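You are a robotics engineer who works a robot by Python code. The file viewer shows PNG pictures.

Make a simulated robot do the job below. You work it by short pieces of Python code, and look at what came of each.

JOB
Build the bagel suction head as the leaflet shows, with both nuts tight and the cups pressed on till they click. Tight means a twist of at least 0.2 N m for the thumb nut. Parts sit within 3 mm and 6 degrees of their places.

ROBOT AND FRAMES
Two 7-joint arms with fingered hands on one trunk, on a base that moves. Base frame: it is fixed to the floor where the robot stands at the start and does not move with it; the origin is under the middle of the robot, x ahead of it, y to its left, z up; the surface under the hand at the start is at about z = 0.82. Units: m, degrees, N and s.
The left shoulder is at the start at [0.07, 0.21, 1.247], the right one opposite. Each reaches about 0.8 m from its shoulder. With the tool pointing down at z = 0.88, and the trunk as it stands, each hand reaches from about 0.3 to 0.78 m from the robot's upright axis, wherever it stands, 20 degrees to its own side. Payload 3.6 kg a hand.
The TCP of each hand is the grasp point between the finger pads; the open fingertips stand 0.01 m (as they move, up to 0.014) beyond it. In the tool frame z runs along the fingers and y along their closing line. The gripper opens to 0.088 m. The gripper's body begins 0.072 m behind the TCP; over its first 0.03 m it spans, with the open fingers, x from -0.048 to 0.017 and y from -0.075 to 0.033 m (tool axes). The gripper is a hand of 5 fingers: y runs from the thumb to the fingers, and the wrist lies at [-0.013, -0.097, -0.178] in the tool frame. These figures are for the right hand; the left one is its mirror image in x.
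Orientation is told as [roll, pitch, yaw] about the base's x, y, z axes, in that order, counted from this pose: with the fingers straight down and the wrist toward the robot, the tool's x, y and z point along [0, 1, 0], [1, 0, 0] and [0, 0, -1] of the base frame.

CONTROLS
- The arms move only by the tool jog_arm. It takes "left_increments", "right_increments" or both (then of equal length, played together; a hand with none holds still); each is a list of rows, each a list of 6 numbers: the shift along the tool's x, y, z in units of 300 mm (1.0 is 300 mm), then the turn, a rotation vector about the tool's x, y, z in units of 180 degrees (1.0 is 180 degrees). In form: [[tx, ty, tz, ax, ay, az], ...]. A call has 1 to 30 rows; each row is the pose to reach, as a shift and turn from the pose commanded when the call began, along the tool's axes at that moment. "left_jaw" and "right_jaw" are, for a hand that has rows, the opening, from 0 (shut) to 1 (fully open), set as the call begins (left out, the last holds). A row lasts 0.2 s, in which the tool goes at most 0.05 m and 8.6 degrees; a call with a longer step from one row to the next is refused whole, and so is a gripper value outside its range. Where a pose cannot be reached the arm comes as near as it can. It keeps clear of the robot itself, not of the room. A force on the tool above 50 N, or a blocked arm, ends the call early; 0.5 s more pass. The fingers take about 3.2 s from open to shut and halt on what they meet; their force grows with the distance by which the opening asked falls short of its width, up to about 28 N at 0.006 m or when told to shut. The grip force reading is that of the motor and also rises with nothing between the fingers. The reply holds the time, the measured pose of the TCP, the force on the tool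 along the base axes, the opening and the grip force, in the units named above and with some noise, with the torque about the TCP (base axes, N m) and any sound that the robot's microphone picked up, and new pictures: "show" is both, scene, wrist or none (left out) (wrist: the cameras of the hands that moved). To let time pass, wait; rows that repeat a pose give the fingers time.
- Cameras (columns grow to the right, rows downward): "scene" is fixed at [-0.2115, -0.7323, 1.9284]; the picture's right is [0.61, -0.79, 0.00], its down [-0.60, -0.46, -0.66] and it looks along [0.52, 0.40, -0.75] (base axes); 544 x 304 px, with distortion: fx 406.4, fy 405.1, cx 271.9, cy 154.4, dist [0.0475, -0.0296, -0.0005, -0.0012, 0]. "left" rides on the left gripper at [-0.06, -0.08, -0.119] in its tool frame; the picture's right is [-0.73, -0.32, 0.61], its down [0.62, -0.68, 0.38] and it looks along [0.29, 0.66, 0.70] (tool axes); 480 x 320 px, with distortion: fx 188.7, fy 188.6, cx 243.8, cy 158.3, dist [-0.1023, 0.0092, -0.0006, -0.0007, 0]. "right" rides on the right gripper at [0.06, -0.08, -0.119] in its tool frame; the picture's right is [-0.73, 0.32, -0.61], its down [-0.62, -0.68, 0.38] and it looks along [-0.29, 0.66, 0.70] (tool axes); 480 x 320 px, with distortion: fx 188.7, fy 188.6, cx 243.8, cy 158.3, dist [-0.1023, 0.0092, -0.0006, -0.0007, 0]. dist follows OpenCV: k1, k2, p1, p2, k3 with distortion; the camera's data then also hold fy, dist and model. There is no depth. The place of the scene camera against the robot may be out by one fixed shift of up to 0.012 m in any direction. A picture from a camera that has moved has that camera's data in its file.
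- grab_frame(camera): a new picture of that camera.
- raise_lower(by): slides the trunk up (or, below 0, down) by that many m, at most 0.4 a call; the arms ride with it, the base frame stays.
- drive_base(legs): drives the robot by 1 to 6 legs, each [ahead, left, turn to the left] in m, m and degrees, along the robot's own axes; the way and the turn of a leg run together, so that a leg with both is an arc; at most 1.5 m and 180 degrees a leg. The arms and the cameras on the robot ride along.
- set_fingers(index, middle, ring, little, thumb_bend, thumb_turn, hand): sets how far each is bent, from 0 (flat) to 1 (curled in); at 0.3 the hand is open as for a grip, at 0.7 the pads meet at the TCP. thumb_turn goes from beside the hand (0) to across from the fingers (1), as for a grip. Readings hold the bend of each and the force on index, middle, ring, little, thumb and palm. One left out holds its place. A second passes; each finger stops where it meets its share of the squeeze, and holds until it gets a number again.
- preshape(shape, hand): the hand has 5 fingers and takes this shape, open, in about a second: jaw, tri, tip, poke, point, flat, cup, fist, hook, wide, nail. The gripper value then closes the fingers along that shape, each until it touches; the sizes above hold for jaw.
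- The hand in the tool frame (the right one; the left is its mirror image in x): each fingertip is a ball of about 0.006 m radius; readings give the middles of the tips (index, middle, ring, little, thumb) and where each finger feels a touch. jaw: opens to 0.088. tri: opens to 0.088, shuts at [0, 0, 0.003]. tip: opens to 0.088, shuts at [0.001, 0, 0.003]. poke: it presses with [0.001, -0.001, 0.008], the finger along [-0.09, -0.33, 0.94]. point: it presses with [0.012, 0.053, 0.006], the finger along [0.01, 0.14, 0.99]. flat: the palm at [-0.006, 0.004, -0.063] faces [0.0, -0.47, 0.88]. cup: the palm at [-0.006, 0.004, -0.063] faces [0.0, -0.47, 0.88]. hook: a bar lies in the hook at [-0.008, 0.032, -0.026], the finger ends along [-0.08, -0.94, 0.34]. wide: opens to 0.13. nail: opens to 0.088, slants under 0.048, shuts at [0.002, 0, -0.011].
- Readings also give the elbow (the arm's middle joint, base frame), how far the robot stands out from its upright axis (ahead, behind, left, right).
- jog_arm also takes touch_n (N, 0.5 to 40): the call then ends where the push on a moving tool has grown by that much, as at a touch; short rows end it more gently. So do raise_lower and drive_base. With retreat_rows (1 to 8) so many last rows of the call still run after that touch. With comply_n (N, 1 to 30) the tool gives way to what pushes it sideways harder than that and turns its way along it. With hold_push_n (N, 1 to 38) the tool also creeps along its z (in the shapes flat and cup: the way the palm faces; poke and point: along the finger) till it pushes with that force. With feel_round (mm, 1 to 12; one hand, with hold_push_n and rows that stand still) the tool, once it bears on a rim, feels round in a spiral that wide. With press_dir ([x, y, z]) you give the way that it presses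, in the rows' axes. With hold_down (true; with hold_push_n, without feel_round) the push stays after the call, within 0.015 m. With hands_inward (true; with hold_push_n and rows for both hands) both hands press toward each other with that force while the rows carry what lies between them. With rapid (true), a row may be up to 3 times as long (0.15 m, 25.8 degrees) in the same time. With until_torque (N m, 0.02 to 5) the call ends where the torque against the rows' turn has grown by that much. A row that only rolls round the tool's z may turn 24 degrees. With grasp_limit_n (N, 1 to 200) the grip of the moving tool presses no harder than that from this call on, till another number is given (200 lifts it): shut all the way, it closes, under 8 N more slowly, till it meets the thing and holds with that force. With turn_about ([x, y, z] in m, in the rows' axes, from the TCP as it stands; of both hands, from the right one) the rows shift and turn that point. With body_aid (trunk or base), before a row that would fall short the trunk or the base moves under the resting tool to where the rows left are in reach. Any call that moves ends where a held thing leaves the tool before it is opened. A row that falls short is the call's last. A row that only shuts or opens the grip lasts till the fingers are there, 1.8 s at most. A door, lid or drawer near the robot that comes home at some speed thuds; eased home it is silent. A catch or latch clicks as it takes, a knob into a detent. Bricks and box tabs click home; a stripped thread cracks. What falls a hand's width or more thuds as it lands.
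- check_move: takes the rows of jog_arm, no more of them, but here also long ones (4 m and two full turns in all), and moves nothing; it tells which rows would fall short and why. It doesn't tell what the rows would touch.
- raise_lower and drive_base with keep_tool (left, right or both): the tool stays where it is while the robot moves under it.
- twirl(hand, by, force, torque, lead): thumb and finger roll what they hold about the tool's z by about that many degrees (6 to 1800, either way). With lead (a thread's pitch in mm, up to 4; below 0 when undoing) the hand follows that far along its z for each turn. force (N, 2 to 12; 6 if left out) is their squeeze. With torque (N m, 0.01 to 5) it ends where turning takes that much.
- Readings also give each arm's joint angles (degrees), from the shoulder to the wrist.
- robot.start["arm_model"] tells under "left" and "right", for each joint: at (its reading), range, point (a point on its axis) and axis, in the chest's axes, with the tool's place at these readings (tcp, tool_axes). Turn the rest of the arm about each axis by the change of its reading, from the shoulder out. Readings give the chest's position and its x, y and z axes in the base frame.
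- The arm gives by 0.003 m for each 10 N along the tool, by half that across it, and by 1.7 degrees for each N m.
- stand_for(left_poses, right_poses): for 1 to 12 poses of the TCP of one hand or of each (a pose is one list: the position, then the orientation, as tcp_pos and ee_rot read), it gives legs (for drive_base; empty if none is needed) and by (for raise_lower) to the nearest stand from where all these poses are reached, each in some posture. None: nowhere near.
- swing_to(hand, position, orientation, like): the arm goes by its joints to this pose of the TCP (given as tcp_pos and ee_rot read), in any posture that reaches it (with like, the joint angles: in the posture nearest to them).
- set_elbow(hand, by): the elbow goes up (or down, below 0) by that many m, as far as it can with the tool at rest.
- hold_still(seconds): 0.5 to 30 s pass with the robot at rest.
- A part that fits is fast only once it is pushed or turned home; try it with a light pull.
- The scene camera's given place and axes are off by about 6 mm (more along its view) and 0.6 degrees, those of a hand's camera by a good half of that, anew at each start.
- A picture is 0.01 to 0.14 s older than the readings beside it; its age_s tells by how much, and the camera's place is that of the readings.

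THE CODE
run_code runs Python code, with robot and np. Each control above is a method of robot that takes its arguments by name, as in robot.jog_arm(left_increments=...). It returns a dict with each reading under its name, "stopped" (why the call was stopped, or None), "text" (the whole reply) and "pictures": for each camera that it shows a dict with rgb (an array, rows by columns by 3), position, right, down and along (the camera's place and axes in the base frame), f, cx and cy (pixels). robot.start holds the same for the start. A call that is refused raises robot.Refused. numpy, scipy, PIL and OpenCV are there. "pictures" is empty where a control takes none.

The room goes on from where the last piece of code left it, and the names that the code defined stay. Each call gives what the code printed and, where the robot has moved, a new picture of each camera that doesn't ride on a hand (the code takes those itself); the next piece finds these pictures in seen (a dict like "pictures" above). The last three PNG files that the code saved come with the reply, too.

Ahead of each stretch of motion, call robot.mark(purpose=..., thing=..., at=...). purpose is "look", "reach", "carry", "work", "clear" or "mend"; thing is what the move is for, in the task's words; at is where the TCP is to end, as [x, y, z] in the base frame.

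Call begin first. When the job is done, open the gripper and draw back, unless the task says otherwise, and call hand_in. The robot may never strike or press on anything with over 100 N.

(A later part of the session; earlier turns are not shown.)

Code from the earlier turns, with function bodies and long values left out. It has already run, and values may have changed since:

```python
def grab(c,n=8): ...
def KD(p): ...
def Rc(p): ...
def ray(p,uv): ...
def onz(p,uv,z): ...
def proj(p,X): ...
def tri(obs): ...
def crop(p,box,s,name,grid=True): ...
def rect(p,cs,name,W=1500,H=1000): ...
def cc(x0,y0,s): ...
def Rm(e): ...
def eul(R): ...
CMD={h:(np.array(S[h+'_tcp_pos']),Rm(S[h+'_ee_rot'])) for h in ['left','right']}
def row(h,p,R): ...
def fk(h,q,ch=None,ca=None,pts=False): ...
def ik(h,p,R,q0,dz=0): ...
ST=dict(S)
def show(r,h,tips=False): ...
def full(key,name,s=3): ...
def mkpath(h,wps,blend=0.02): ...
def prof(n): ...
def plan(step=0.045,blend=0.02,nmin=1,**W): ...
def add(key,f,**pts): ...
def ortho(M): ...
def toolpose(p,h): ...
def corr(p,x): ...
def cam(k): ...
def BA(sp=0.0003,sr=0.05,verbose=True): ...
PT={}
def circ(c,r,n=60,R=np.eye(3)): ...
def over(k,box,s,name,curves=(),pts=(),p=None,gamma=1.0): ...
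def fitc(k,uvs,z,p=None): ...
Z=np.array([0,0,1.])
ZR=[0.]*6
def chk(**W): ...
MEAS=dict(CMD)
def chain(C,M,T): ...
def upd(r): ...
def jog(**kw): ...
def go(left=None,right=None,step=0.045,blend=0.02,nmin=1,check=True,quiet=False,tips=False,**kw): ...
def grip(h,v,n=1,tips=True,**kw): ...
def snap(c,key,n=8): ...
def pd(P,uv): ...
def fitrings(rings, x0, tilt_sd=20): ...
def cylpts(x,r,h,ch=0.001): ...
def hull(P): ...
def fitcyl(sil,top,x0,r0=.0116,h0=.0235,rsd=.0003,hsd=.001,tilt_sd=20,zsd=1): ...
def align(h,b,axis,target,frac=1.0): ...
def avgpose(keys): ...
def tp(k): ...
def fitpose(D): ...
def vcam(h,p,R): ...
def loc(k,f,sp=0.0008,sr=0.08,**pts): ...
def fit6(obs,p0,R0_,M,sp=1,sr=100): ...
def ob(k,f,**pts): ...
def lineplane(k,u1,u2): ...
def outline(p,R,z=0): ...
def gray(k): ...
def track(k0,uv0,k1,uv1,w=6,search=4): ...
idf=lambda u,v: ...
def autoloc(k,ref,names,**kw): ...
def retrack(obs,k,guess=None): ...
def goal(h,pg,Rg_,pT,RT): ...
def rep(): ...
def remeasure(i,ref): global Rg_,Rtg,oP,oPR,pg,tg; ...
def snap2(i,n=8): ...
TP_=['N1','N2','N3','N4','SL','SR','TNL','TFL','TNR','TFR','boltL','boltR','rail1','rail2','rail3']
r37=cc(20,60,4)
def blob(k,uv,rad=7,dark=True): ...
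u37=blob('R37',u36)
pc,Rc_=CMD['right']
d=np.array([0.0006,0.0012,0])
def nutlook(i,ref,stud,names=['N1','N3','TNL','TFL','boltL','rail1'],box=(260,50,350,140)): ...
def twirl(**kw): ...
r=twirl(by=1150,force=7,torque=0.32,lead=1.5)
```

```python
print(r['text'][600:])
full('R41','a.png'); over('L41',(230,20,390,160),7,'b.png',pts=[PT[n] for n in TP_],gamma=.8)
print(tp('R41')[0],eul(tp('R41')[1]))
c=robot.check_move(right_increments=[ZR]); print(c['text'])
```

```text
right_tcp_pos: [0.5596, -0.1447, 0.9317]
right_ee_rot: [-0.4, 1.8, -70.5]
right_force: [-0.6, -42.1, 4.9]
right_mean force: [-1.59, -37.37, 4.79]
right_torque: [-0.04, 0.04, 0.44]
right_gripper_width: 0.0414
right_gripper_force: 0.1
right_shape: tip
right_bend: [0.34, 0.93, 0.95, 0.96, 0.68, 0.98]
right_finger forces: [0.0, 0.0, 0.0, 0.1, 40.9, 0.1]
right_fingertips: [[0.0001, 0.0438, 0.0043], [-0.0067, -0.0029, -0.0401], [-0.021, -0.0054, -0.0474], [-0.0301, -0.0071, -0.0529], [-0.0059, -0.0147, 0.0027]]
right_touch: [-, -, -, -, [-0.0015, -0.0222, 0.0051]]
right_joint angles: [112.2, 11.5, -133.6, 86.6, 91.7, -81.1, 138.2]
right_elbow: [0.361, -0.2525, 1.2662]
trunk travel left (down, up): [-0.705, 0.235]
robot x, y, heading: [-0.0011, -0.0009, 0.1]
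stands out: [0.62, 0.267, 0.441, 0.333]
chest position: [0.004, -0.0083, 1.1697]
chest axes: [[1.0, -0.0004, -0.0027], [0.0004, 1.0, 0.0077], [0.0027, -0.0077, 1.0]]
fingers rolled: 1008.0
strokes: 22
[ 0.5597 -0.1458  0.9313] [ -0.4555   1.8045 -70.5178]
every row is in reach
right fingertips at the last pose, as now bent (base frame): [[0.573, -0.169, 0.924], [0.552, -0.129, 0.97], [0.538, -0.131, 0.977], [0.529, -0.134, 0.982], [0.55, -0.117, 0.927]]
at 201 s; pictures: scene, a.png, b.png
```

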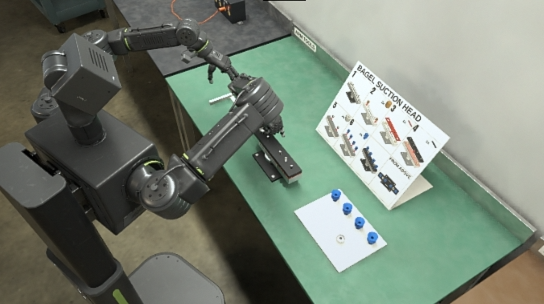

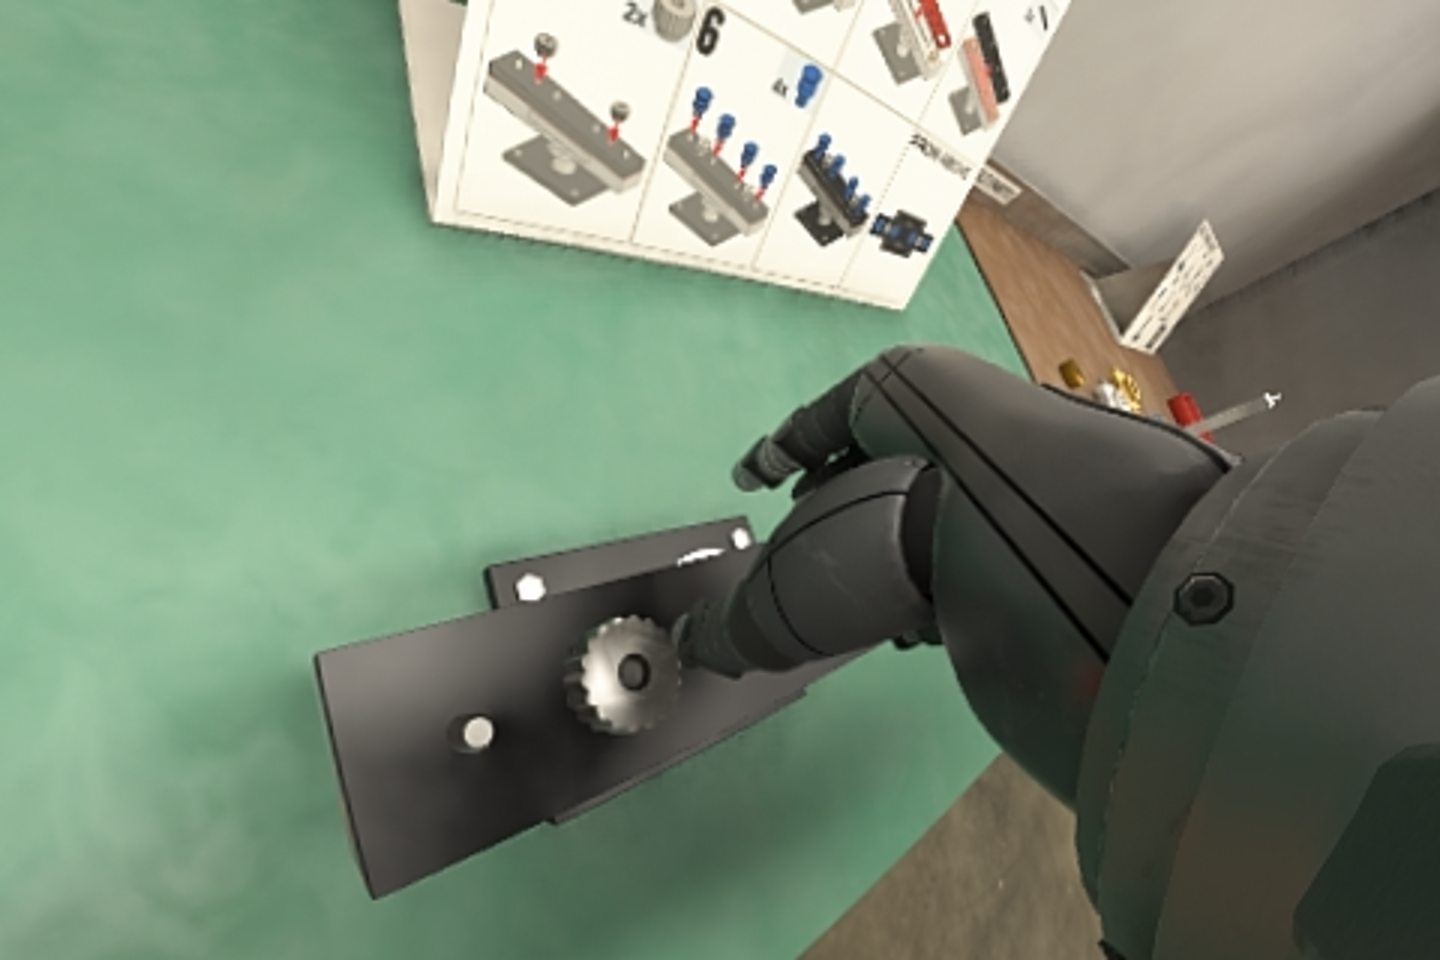

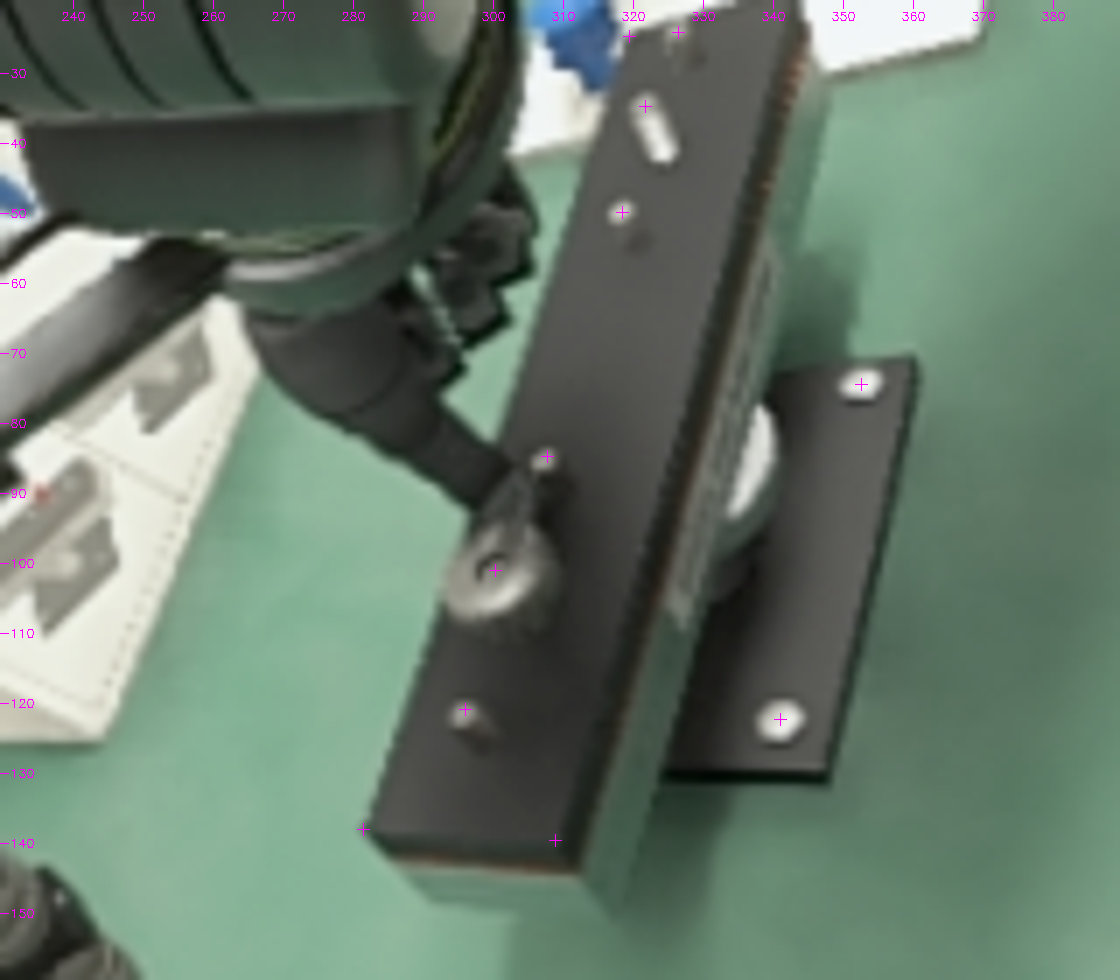

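```python
CMD['right']=(np.array([0.5584,-0.1277,0.928]),Rm([0,0.5,-70.5]))
pc,Rc_=CMD['right']; T=pc+np.array([0.002,-0.021,0.004])
robot.mark(purpose='mend',thing='first thumb nut',at=(T+.03*Z).tolist())
rows=[row('right',pc+(T-pc)*u,Rc_) for u in [.2,.45,.7,.85,.95,1,1,1,1,1]]
r=jog(right_increments=rows,right_jaw=0.016/0.088); show(r,'right',True)
```

```text
t 202.8 stopped: None
  right tcp_pos=[0.5616, -0.1504, 0.9334]; ee_rot=[-0.1, 2.4, -70.7]; force=[-0.3, 0.0, -0.6]; torque=[-0.02, 0.02, 0.01]; gripper_width=0.0163; gripper_force=0.0; finger forces=[0.0, 0.0, 0.1, 0.0, 0.0, 0.0]; joint angles=[114.4, 12.2, -136.7, 88.0, 93.4, -77.5, 137.8]; fingertips=[[-0.0004, 0.0139, 0.003], [-0.0067, -0.0029, -0.0401], [-0.021, -0.0054, -0.0474], [-0.0301, -0.0071, -0.0529], [-0.0001, -0.0141, 0.0032]]; bend=[0.62, 0.93, 0.95, 0.96, 0.64, 1.0]
  extra {'left_mean force': [0.15, 0.36, 0.07], 'right_mean force': [0.06, 0.07, -0.01], "right joints allow a turn about the tool's z of": [20.0, -90.0]}
at 203 s; pictures: scene
```

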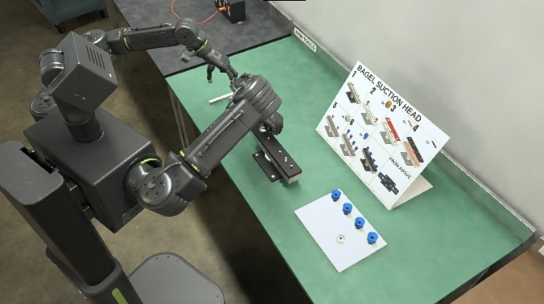

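```python
CMD['right']=(MEAS['right'][0].copy(),MEAS['right'][1]); pc,Rc_=CMD['right']
Rn=Rm([0,0,10]); T=np.r_[PT['SL'][:2],0.953]
robot.mark(purpose='mend',thing='first thumb nut',at=[*PT['SL'][:2],0.927])
r=go(right=[(pc+.028*Z,Rc_),(T+.008*Z,Rn),(T,Rn)],blend=0.008)
r=upd(robot.preshape(shape='tri',hand='right'))
snap2(42); autoloc('L42','L34',['boltL','boltR','TFL','bodyNL'])
p,R=autoloc('R42','R37',['N1','N3','TNL','TFL','boltL','rail1'])
over('R42',(20,60,360,320),4,'a.png',pts=[PT[n] for n in TP_],gamma=.8)
over('L42',(260,50,350,150),10,'b.png',pts=[PT[n] for n in TP_],gamma=.8)
print(ST['chest position'],ST['robot x, y, heading'])
```

```text
t 206.1 stopped: None
  right tcp_pos=[0.555, -0.114, 0.9541]; ee_rot=[-0.3, -0.1, 10.1]; force=[1.0, -1.0, -0.7]; torque=[-0.01, -0.03, 0.01]; gripper_width=0.0156; gripper_force=0.1; finger forces=[0.0, 0.0, 0.1, 0.0, 0.0, 0.0]; joint angles=[113.0, 35.5, -125.9, 108.9, 60.5, -48.6, 78.5]
  extra {"right joints allow a turn about the tool's z of": [100.0, -30.0]}
  cmd [ 0.5551 -0.1136  0.953 ] [ 0.  0. 10.]
loc L42 [0.5646 0.0721 1.0366] [ -0.    -0.28 -61.64] res [-0.   0.   0.1 -0.2 -0.1  0.1 -0.2  0.3]
loc R42 [ 0.5548 -0.1146  0.9539] [-0.24 -0.05 10.12] res [-0.3  0.1 -0.1  0.   0.4 -0.3  0.5  0.5  0.1  0.1 -0.5 -0.2]
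[0.0032, 0.0007, 1.1692] [-0.0011, -0.0008, 0.1]
at 207 s; pictures: scene, a.png, b.png
```

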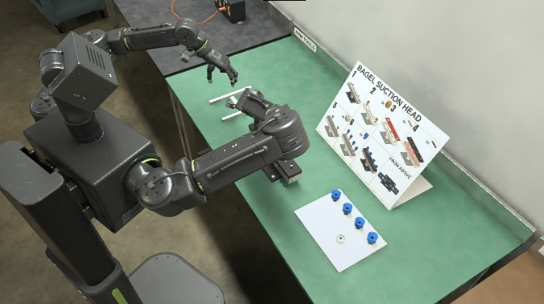

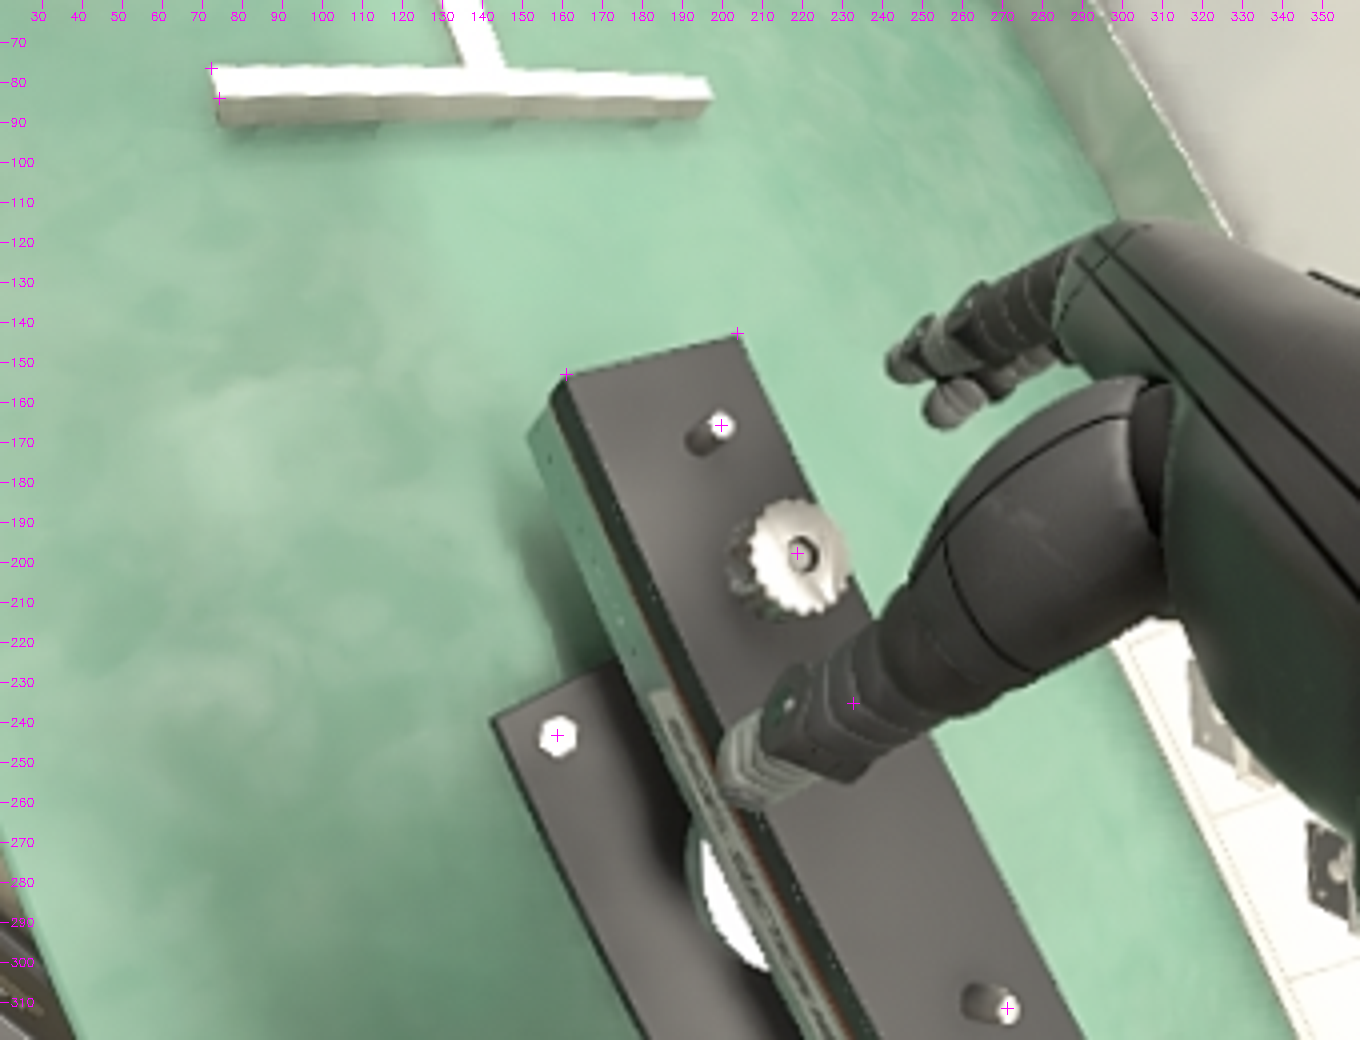

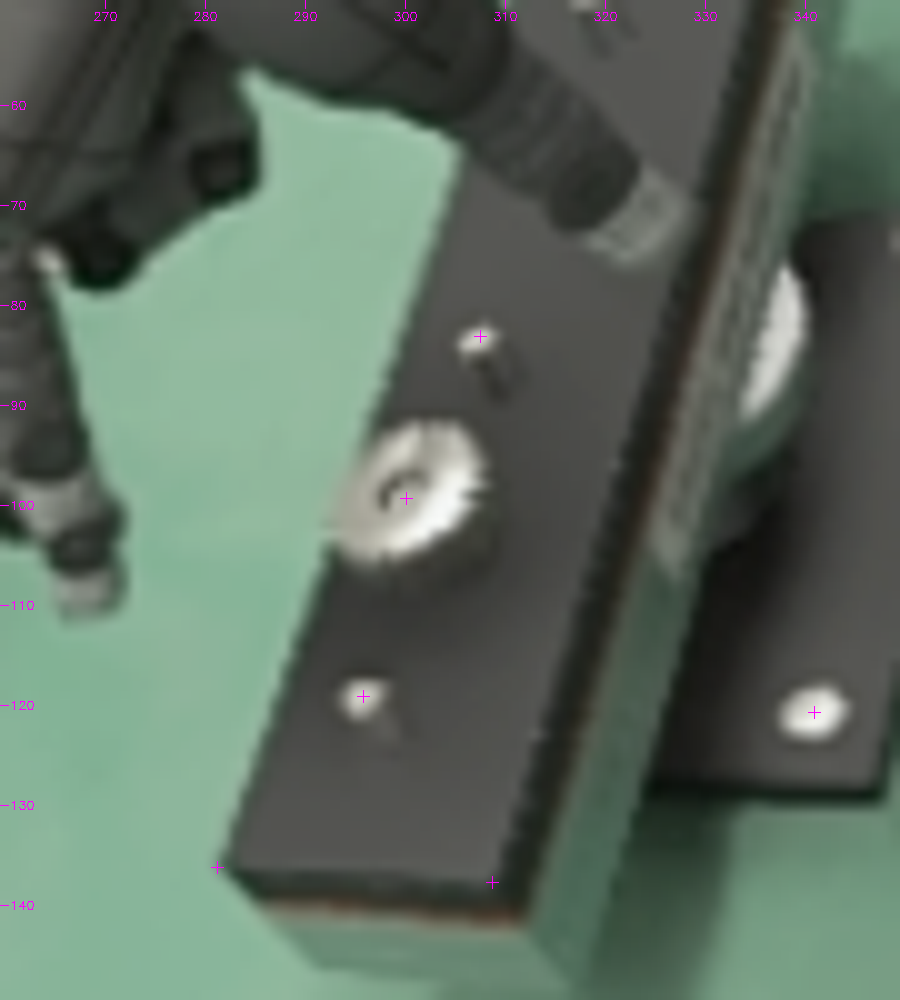

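```python
X,e=tri([(cam('R42'),r37(802,555)),(cam('L42'),cc(260,50,10)(403,493))]); print(X,e,X-PT['SL'])
NL=(X+PT['SL'])/2
pc,Rc_=CMD['right']; gn=np.r_[NL[:2],0.9265]-Rc_[:,1]*0.0008; T=pc+gn-p+.0005*Z
robot.mark(purpose='reach',thing='first thumb nut',at=gn.tolist())
r=go(right=[(T+.012*Z,Rc_),(T,Rc_)],nmin=9,blend=0.005,right_jaw=0.036/0.088)
snap('right','R43'); p,R=autoloc('R43','R42',['N1','N3','TNL','TFL','boltL','rail1']); print(R.T@(gn-p))
over('R43',(170,140,290,260),8,'a.png',pts=[NL],gamma=.8)
```

```text
[ 0.5555 -0.1144  0.9295] [0.0, 0.0] [ 0.0003 -0.0009  0.0005]
t 209.2 stopped: None
  right tcp_pos=[0.553, -0.1121, 0.9273]; ee_rot=[-0.3, -0.2, 10.0]; force=[0.0, 0.4, 0.1]; torque=[-0.01, 0.02, -0.01]; gripper_width=0.0369; gripper_force=0.1; finger forces=[0.0, 0.0, 0.0, 0.0, 0.0, 0.0]; joint angles=[107.0, 35.9, -123.5, 108.1, 55.0, -49.7, 80.2]
  extra {"right joints allow a turn about the tool's z of": [100.0, -30.0]}
  cmd [ 0.5548 -0.1131  0.9261] [ 0.  0. 10.]
  lost N3 0.85
loc R43 [ 0.5542 -0.1128  0.9264] [-0.26 -0.03 10.06] res [ 0.   0.   0.2  0.   0.   0.   0.1  0.1 -0.2 -0.2]
[-0.0014  0.0001 -0.0001]
at 209 s; pictures: scene, a.png
```

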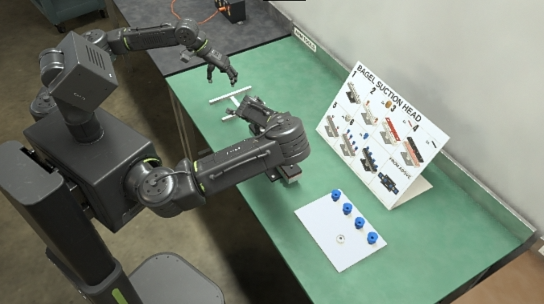

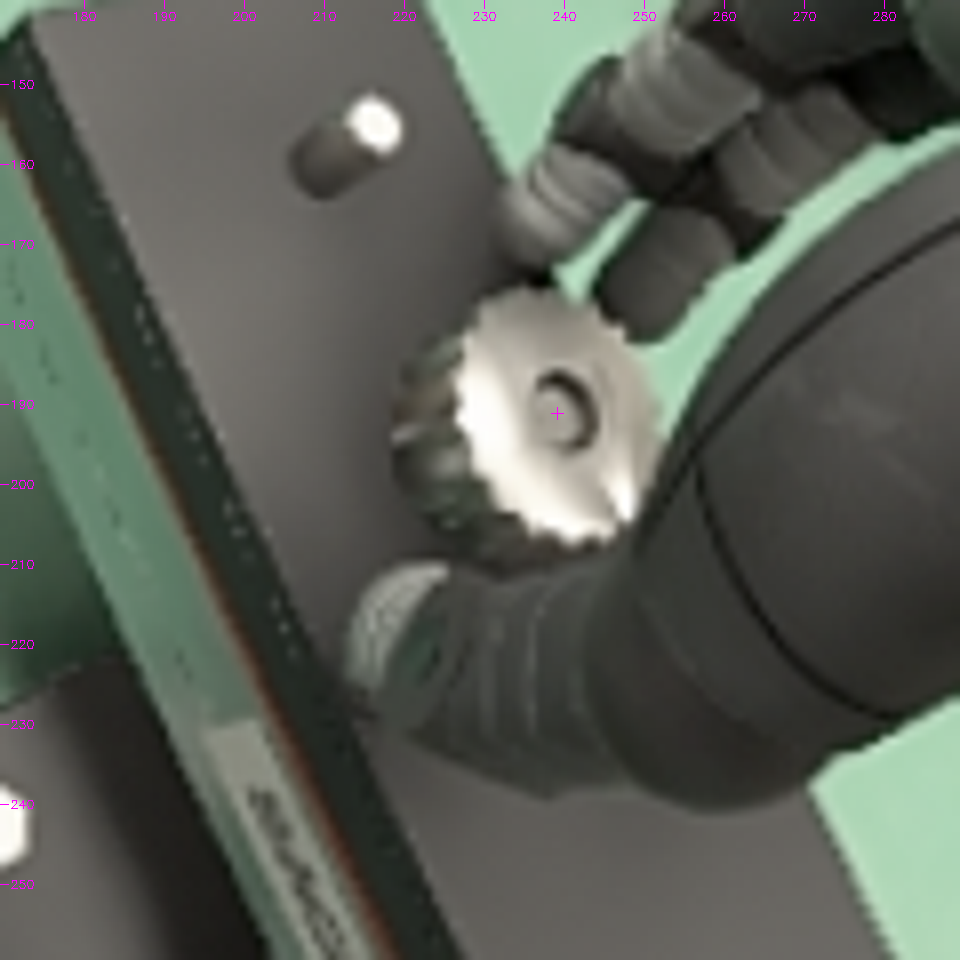

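```python
pc,Rc_=CMD['right']
robot.mark(purpose='work',thing='first thumb nut',at=gn.tolist())
r=jog(right_increments=[row('right',pc-Rc_[:,0]*0.0016,Rc_)]*5,right_jaw=0.0165/0.088,grasp_limit_n=22); show(r,'right',True)
snap('right','R44'); over('R44',(170,140,290,260),8,'a.png',gamma=.8)
def spin(deg,per): 
    n=int(np.ceil(abs(deg)/per)); return [[0,0,0,0,0,deg*(i+1)/n/180] for i in range(n)]
print(robot.check_move(right_increments=spin(50,2.5))['text'])
```

```text
t 210.8 stopped: None
  right tcp_pos=[0.555, -0.1143, 0.9276]; ee_rot=[-0.3, -0.2, 10.1]; force=[0.1, 0.6, 0.8]; torque=[0.01, -0.03, 0.01]; gripper_width=0.0198; gripper_force=12.5; finger forces=[7.5, 7.2, 0.1, 0.0, 12.9, 0.0]; joint angles=[107.1, 36.3, -123.6, 108.2, 55.0, -49.6, 79.9]; fingertips=[[0.0061, 0.0158, 0.0023], [-0.0077, 0.0151, 0.0033], [-0.0213, -0.007, -0.0519], [-0.0305, -0.007, -0.057], [0.0003, -0.0158, 0.0024]]; bend=[0.61, 0.62, 0.99, 1.0, 0.6, 1.0]
  extra {'left_mean force': [0.12, 0.26, 0.01], 'right_mean force': [-0.13, 0.36, 0.22], 'right_touch': [[0.0051, 0.0127, 0.0026], [-0.0052, 0.0127, 0.0025], None, None, [0.0018, -0.0111, 0.0017]], "right joints allow a turn about the tool's z of": [100.0, -30.0]}
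every row is in reach
right fingertips at the last pose, as now bent (base frame): [[0.572, -0.119, 0.923], [0.562, -0.129, 0.923], [0.536, -0.125, 0.978], [0.53, -0.132, 0.983], [0.543, -0.104, 0.924]]
at 211 s; pictures: scene, a.png
```

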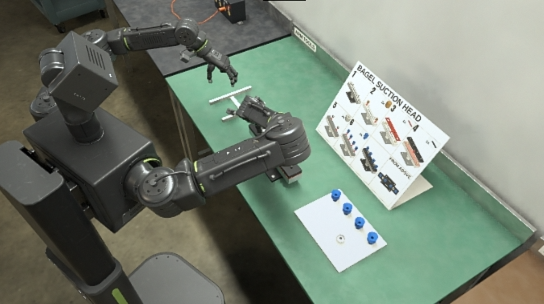

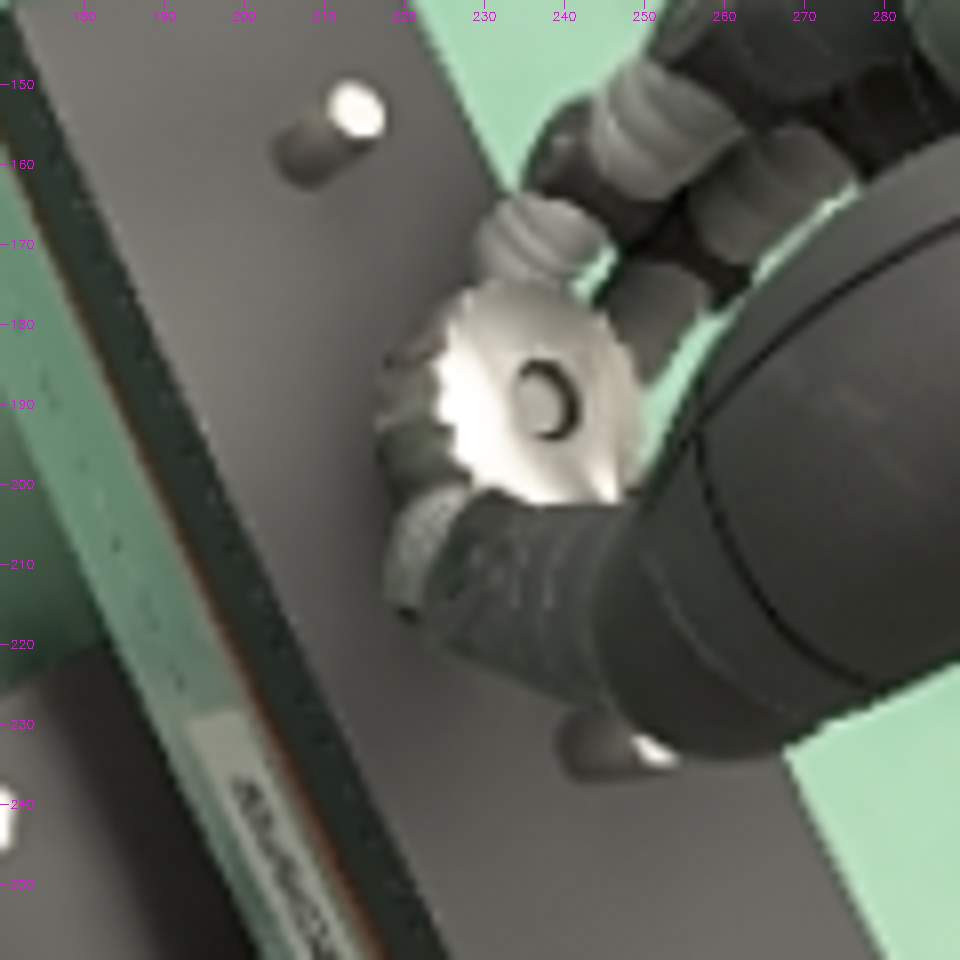

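```python
r=jog(right_increments=[ZR]+spin(45,2.5),right_jaw=0.0133/0.088,until_torque=0.3,turn_about=[0,0.001,0]); show(r,'right',True)
snap2(45); over('R45',(170,140,290,260),8,'a.png',gamma=.8); over('L45',(260,50,350,150),10,'b.png',gamma=.8)
print(CMD['right'][0],eul(CMD['right'][1]))
```

```text
t 215.8 stopped: stopped in row 14 (right hand): the torque grew by the amount asked; the commanded pose is now the measured one
  right tcp_pos=[0.5537, -0.1156, 0.9256]; ee_rot=[-0.2, 0.0, -18.8]; force=[0.2, -2.5, 0.2]; torque=[0.03, 0.01, 0.3]; gripper_width=0.0177; gripper_force=22.6; finger forces=[15.8, 7.0, 0.0, 0.1, 22.9, 0.0]; joint angles=[104.6, 29.3, -119.9, 106.2, 57.0, -71.0, 106.2]; fingertips=[[0.0073, 0.0169, 0.0028], [-0.0096, 0.0141, 0.0025], [-0.0211, -0.0042, -0.0554], [-0.0309, -0.0044, -0.0587], [-0.0011, -0.0154, 0.0019]]; bend=[0.6, 0.64, 1.0, 1.0, 0.6, 1.0]
  extra {'right_touch': [[0.0066, 0.0145, 0.0036], [-0.0064, 0.0111, 0.0025], None, None, [-0.0003, -0.0121, 0.0021]], "right joints allow a turn about the tool's z of": [70.0, -60.0], 'stopped in row 14 (right hand)': 'the torque grew by the amount asked; the commanded pose is now the measured one'}
[ 0.5551 -0.1147  0.9255] [ -0.2   0.  -18.8]
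at 216 s; pictures: scene, a.png, b.png
```

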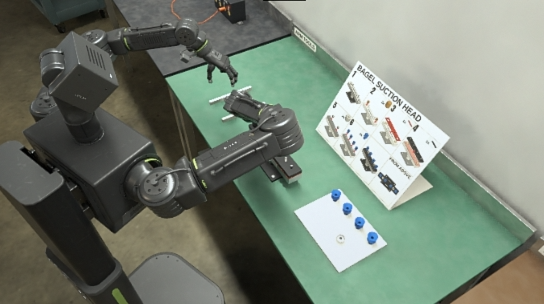

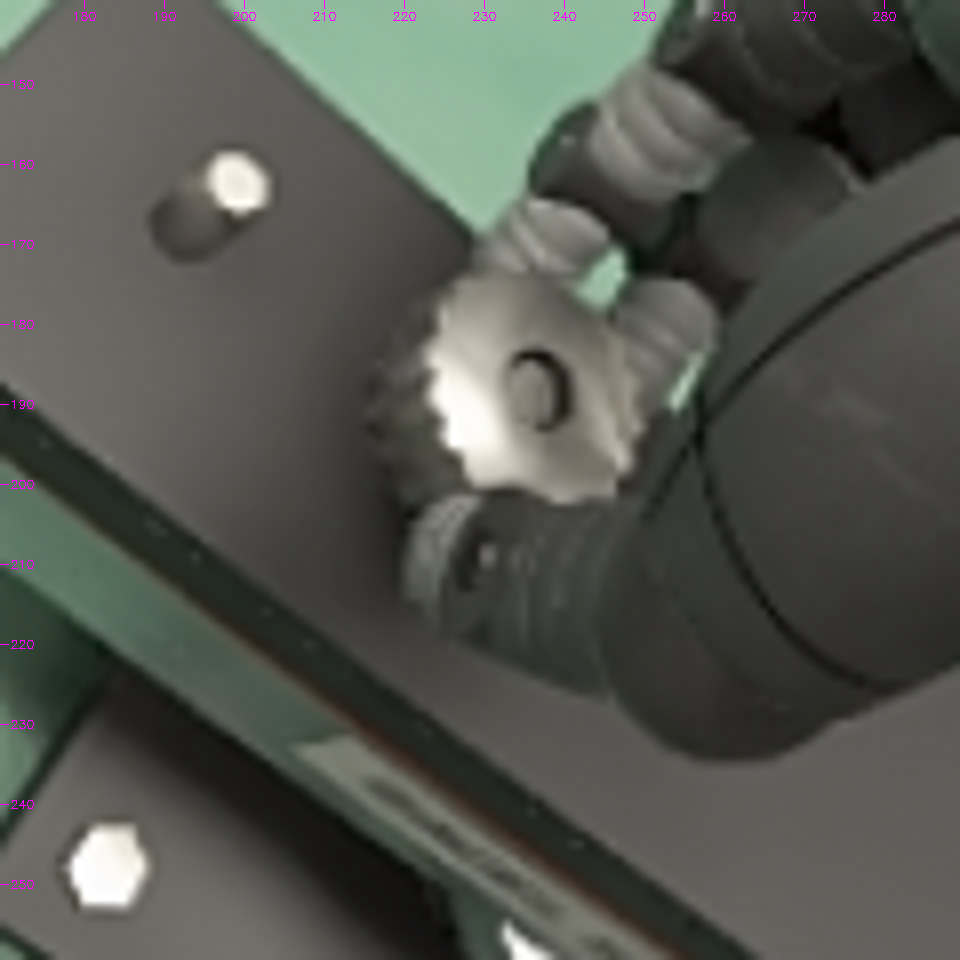

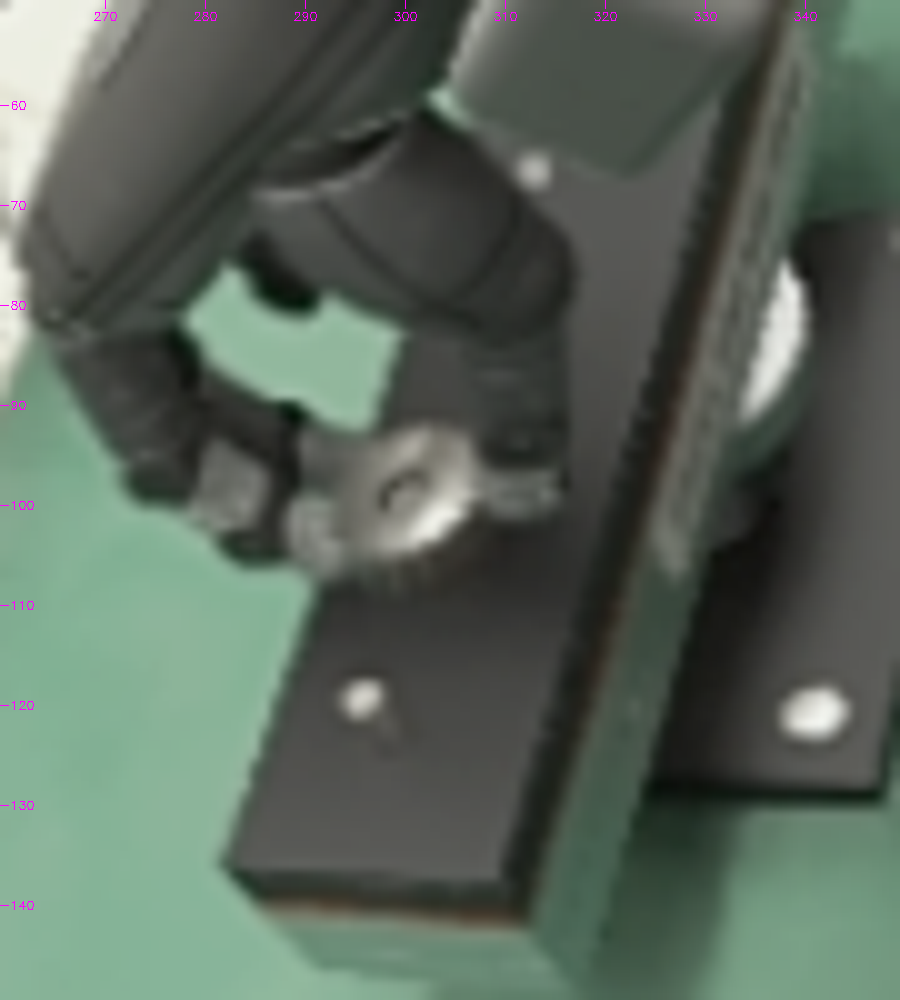

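```python
CMD['right']=(np.array([0.5544,-0.1153,0.9256]),Rm([-.15,0,-18.8]))
pc,Rc_=CMD['right']
robot.mark(purpose='clear',thing='first thumb nut',at=(pc+.05*Z).tolist())
r=grip('right',0.04/0.088,tips=False)
Rn=Rm([0,0,-5]); gn=np.r_[PT['nut2'][:2],0.8428]
robot.mark(purpose='reach',thing='second thumb nut',at=gn.tolist())
r=go(right=[(np.r_[pc[:2],0.985],Rc_),([.46,-.34,.97],Rm([0,0,-8])),(gn+.075*Z,Rn),(gn+.045*Z,Rn)],blend=0.025)
upd(robot.preshape(shape='tip',hand='right'))
snap2(46)
over('R46',(20,0,360,320),4,'a.png',pts=[PT[n] for n in PT if n[0] in 'ncml'])
over('L46',(260,10,370,160),8,'b.png',pts=[PT[n] for n in TP_],gamma=.8)
print(tp('R46')[0])
```

```text
t 217.4 stopped: None
  right tcp_pos=[0.5537, -0.1145, 0.9261]; ee_rot=[-0.1, -0.1, -19.3]; force=[0.1, -0.5, -0.1]; torque=[-0.02, -0.01, -0.03]; gripper_width=0.0395; gripper_force=0.0; finger forces=[0.0, 0.0, 0.0, 0.0, 0.0, 0.0]; joint angles=[104.5, 29.1, -119.8, 105.9, 57.1, -71.2, 106.5]
  extra {'left_mean force': [0.1, -0.01, 0.03], 'right_mean force': [0.23, -0.56, -0.02], "right joints allow a turn about the tool's z of": [70.0, -60.0]}
t 221.8 stopped: None
  right tcp_pos=[0.3935, -0.53, 0.8885]; ee_rot=[0.1, -0.1, -5.3]; force=[0.0, 0.4, -0.6]; torque=[-0.02, -0.05, -0.03]; gripper_width=0.0395; gripper_force=0.1; finger forces=[0.0, 0.0, 0.1, 0.1, 0.0, 0.0]; joint angles=[112.8, 108.5, -124.6, 106.6, 73.6, -43.0, 9.5]
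  extra {"right joints allow a turn about the tool's z of": [60.0, -90.0]}
  cmd [ 0.3989 -0.5307  0.8878] [ 0.  0. -5.]
[ 0.3942 -0.5277  0.8882]
at 223 s; pictures: scene, a.png, b.png
```

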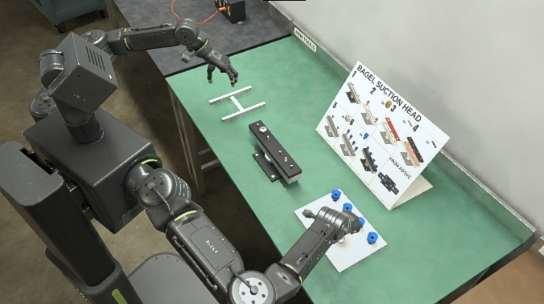

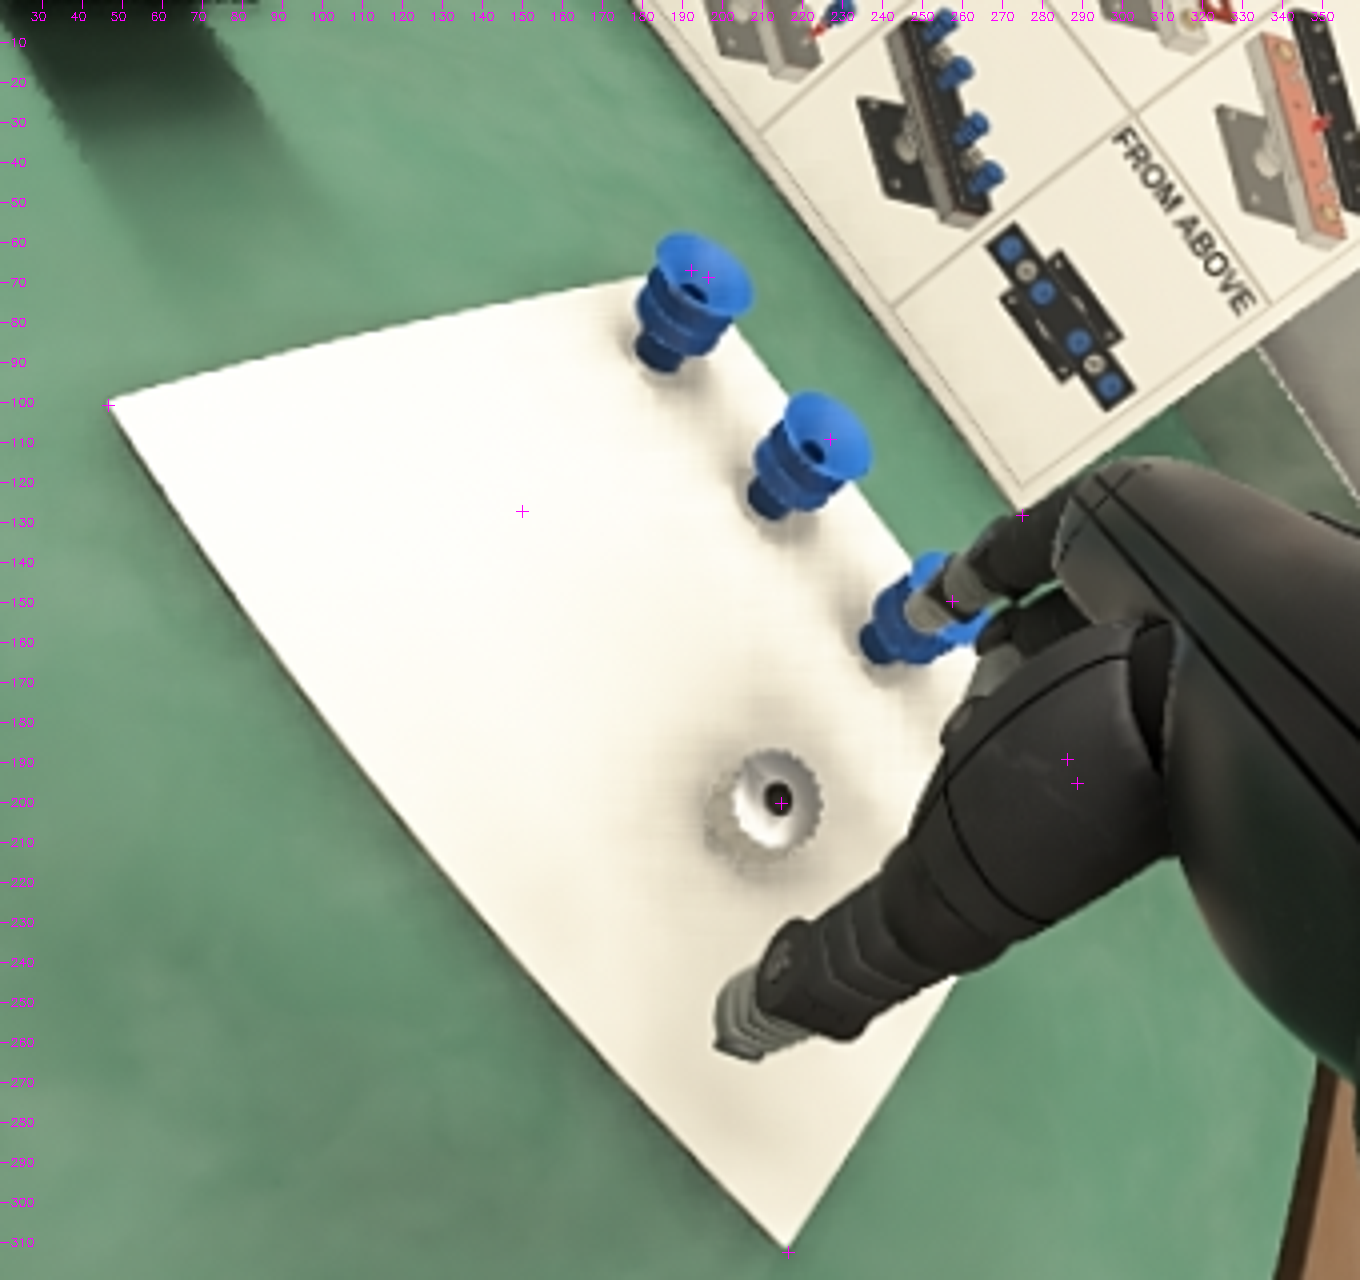

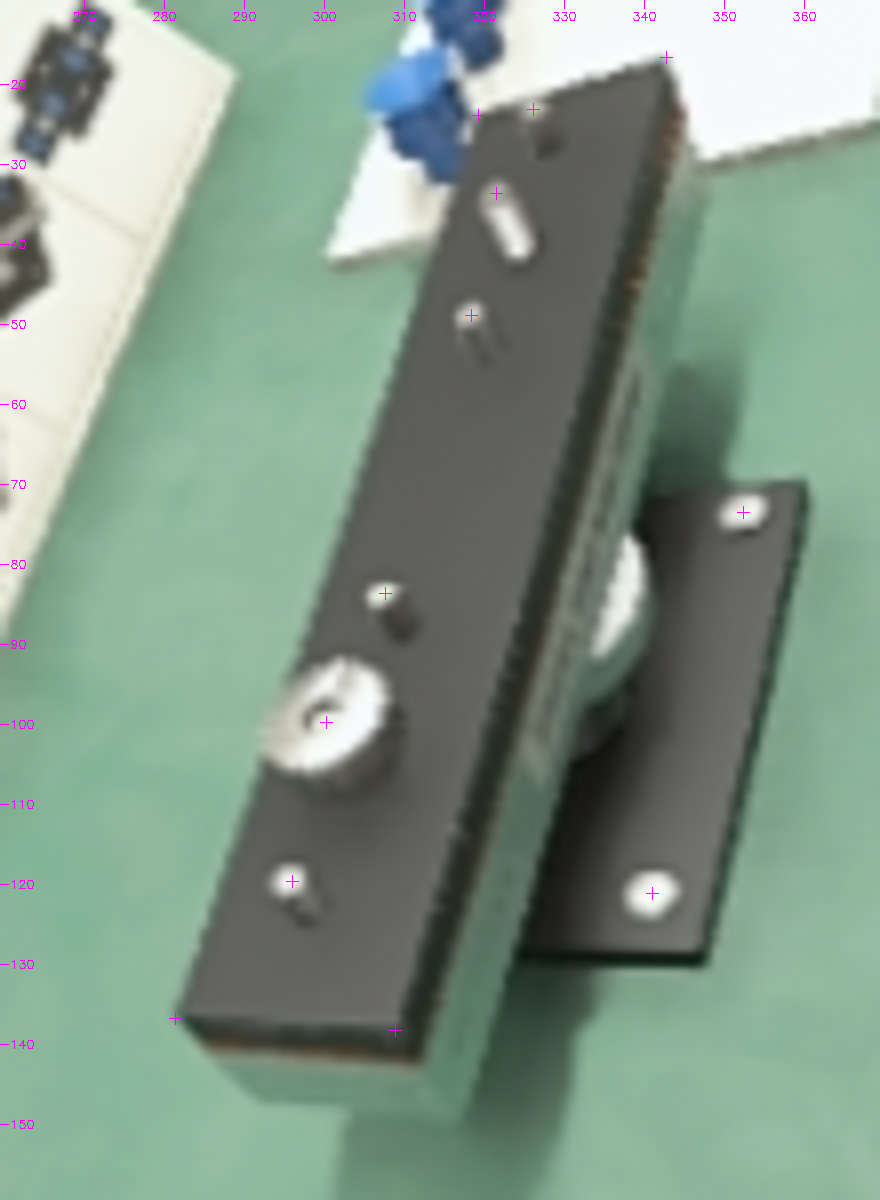

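```python
r46=cc(20,0,4)
p,R=loc('R46',r46,nut2=(778,799),matNL=(105,402),matNR=(787,1249),cup1=(704,275),cup2=(828,437))
CMD['right']=(p.copy(),Rm([0.05,-.05,-5.35]))
r=go(right=[(gn+.025*Z,Rn),(gn,Rn)],nmin=10,blend=0.01,right_jaw=0.037/0.088)
snap('right','R47'); p,R=autoloc('R47','R46',['nut2','matNL','cup1','cup2']); e=R.T@(gn-p); print(e)
if np.abs(e).max()<0.0025:
    pc,Rc_=CMD['right']
    r=jog(right_increments=[row('right',pc+(gn-p)*.8,Rc_)]*5,right_jaw=0.020/0.088,grasp_limit_n=7); show(r,'right',True)
snap('right','R48'); p,R=autoloc('R48','R47',['matNL','cup1','cup2']); u=blob('R48',u37); print(u,R.T@(onz(cam('R48'),u,PT['nut2'][2])-p))
over('R48',(180,140,300,260),8,'a.png',pts=[PT['nut2']])
```

```text
loc R46 [ 0.3937 -0.5287  0.8884] [ 0.01  0.02 -5.28] res [ 0.1  0.2  0.1  0.  -0.3  0.1  0.3 -0.  -0.  -0.1]
t 227.3 stopped: None
  right tcp_pos=[0.4, -0.5306, 0.8421]; ee_rot=[0.1, -0.1, -5.3]; force=[0.1, -0.7, -1.0]; torque=[0.0, -0.01, -0.01]; gripper_width=0.0379; gripper_force=0.1; finger forces=[0.0, 0.0, 0.0, 0.1, 0.0, 0.0]; joint angles=[98.7, 101.2, -124.4, 101.5, 72.9, -28.5, 14.8]
  extra {"right joints allow a turn about the tool's z of": [0.0, 0.0]}
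  cmd [ 0.3989 -0.5307  0.8428] [ 0.  0. -5.]
  lost nut2 0.9
loc R47 [ 0.4004 -0.5314  0.844 ] [ 0.06 -0.09 -5.17] res [-0.   1.2  0.8 -1.9 -0.6  0.2]
[ 0.0006 -0.0016  0.0012]
t 228.8 stopped: None
  right tcp_pos=[0.3987, -0.53, 0.8425]; ee_rot=[0.0, -0.1, -5.3]; force=[-0.1, 1.0, 1.1]; torque=[-0.03, -0.05, 0.01]; gripper_width=0.0223; gripper_force=3.6; finger forces=[5.6, 0.1, 0.0, 0.1, 5.5, 0.1]; joint angles=[98.6, 101.5, -124.3, 101.8, 72.5, -28.5, 15.1]; fingertips=[[-0.0002, 0.0177, 0.0021], [-0.0069, -0.003, -0.0452], [-0.0203, -0.0076, -0.0512], [-0.029, -0.0055, -0.0555], [-0.0001, -0.0172, 0.0022]]; bend=[0.59, 0.98, 0.99, 0.99, 0.6, 1.0]
  extra {'left_mean force': [0.01, 0.28, -0.29], 'right_mean force': [-0.14, -0.19, 0.34], 'right_touch': [[-0.0008, 0.0127, 0.0027], None, None, None, [0.0015, -0.0129, 0.0028]], "right joints allow a turn about the tool's z of": [0.0, 0.0]}
loc R48 [ 0.3991 -0.5301  0.8432] [ 0.13 -0.11 -5.2 ] res [ 0.   0.1 -0.2 -0.6  0.1  0. ]
[238.9115 190.9761] [-0.0008  0.0004 -0.0035]
at 229 s; pictures: scene, a.png
```

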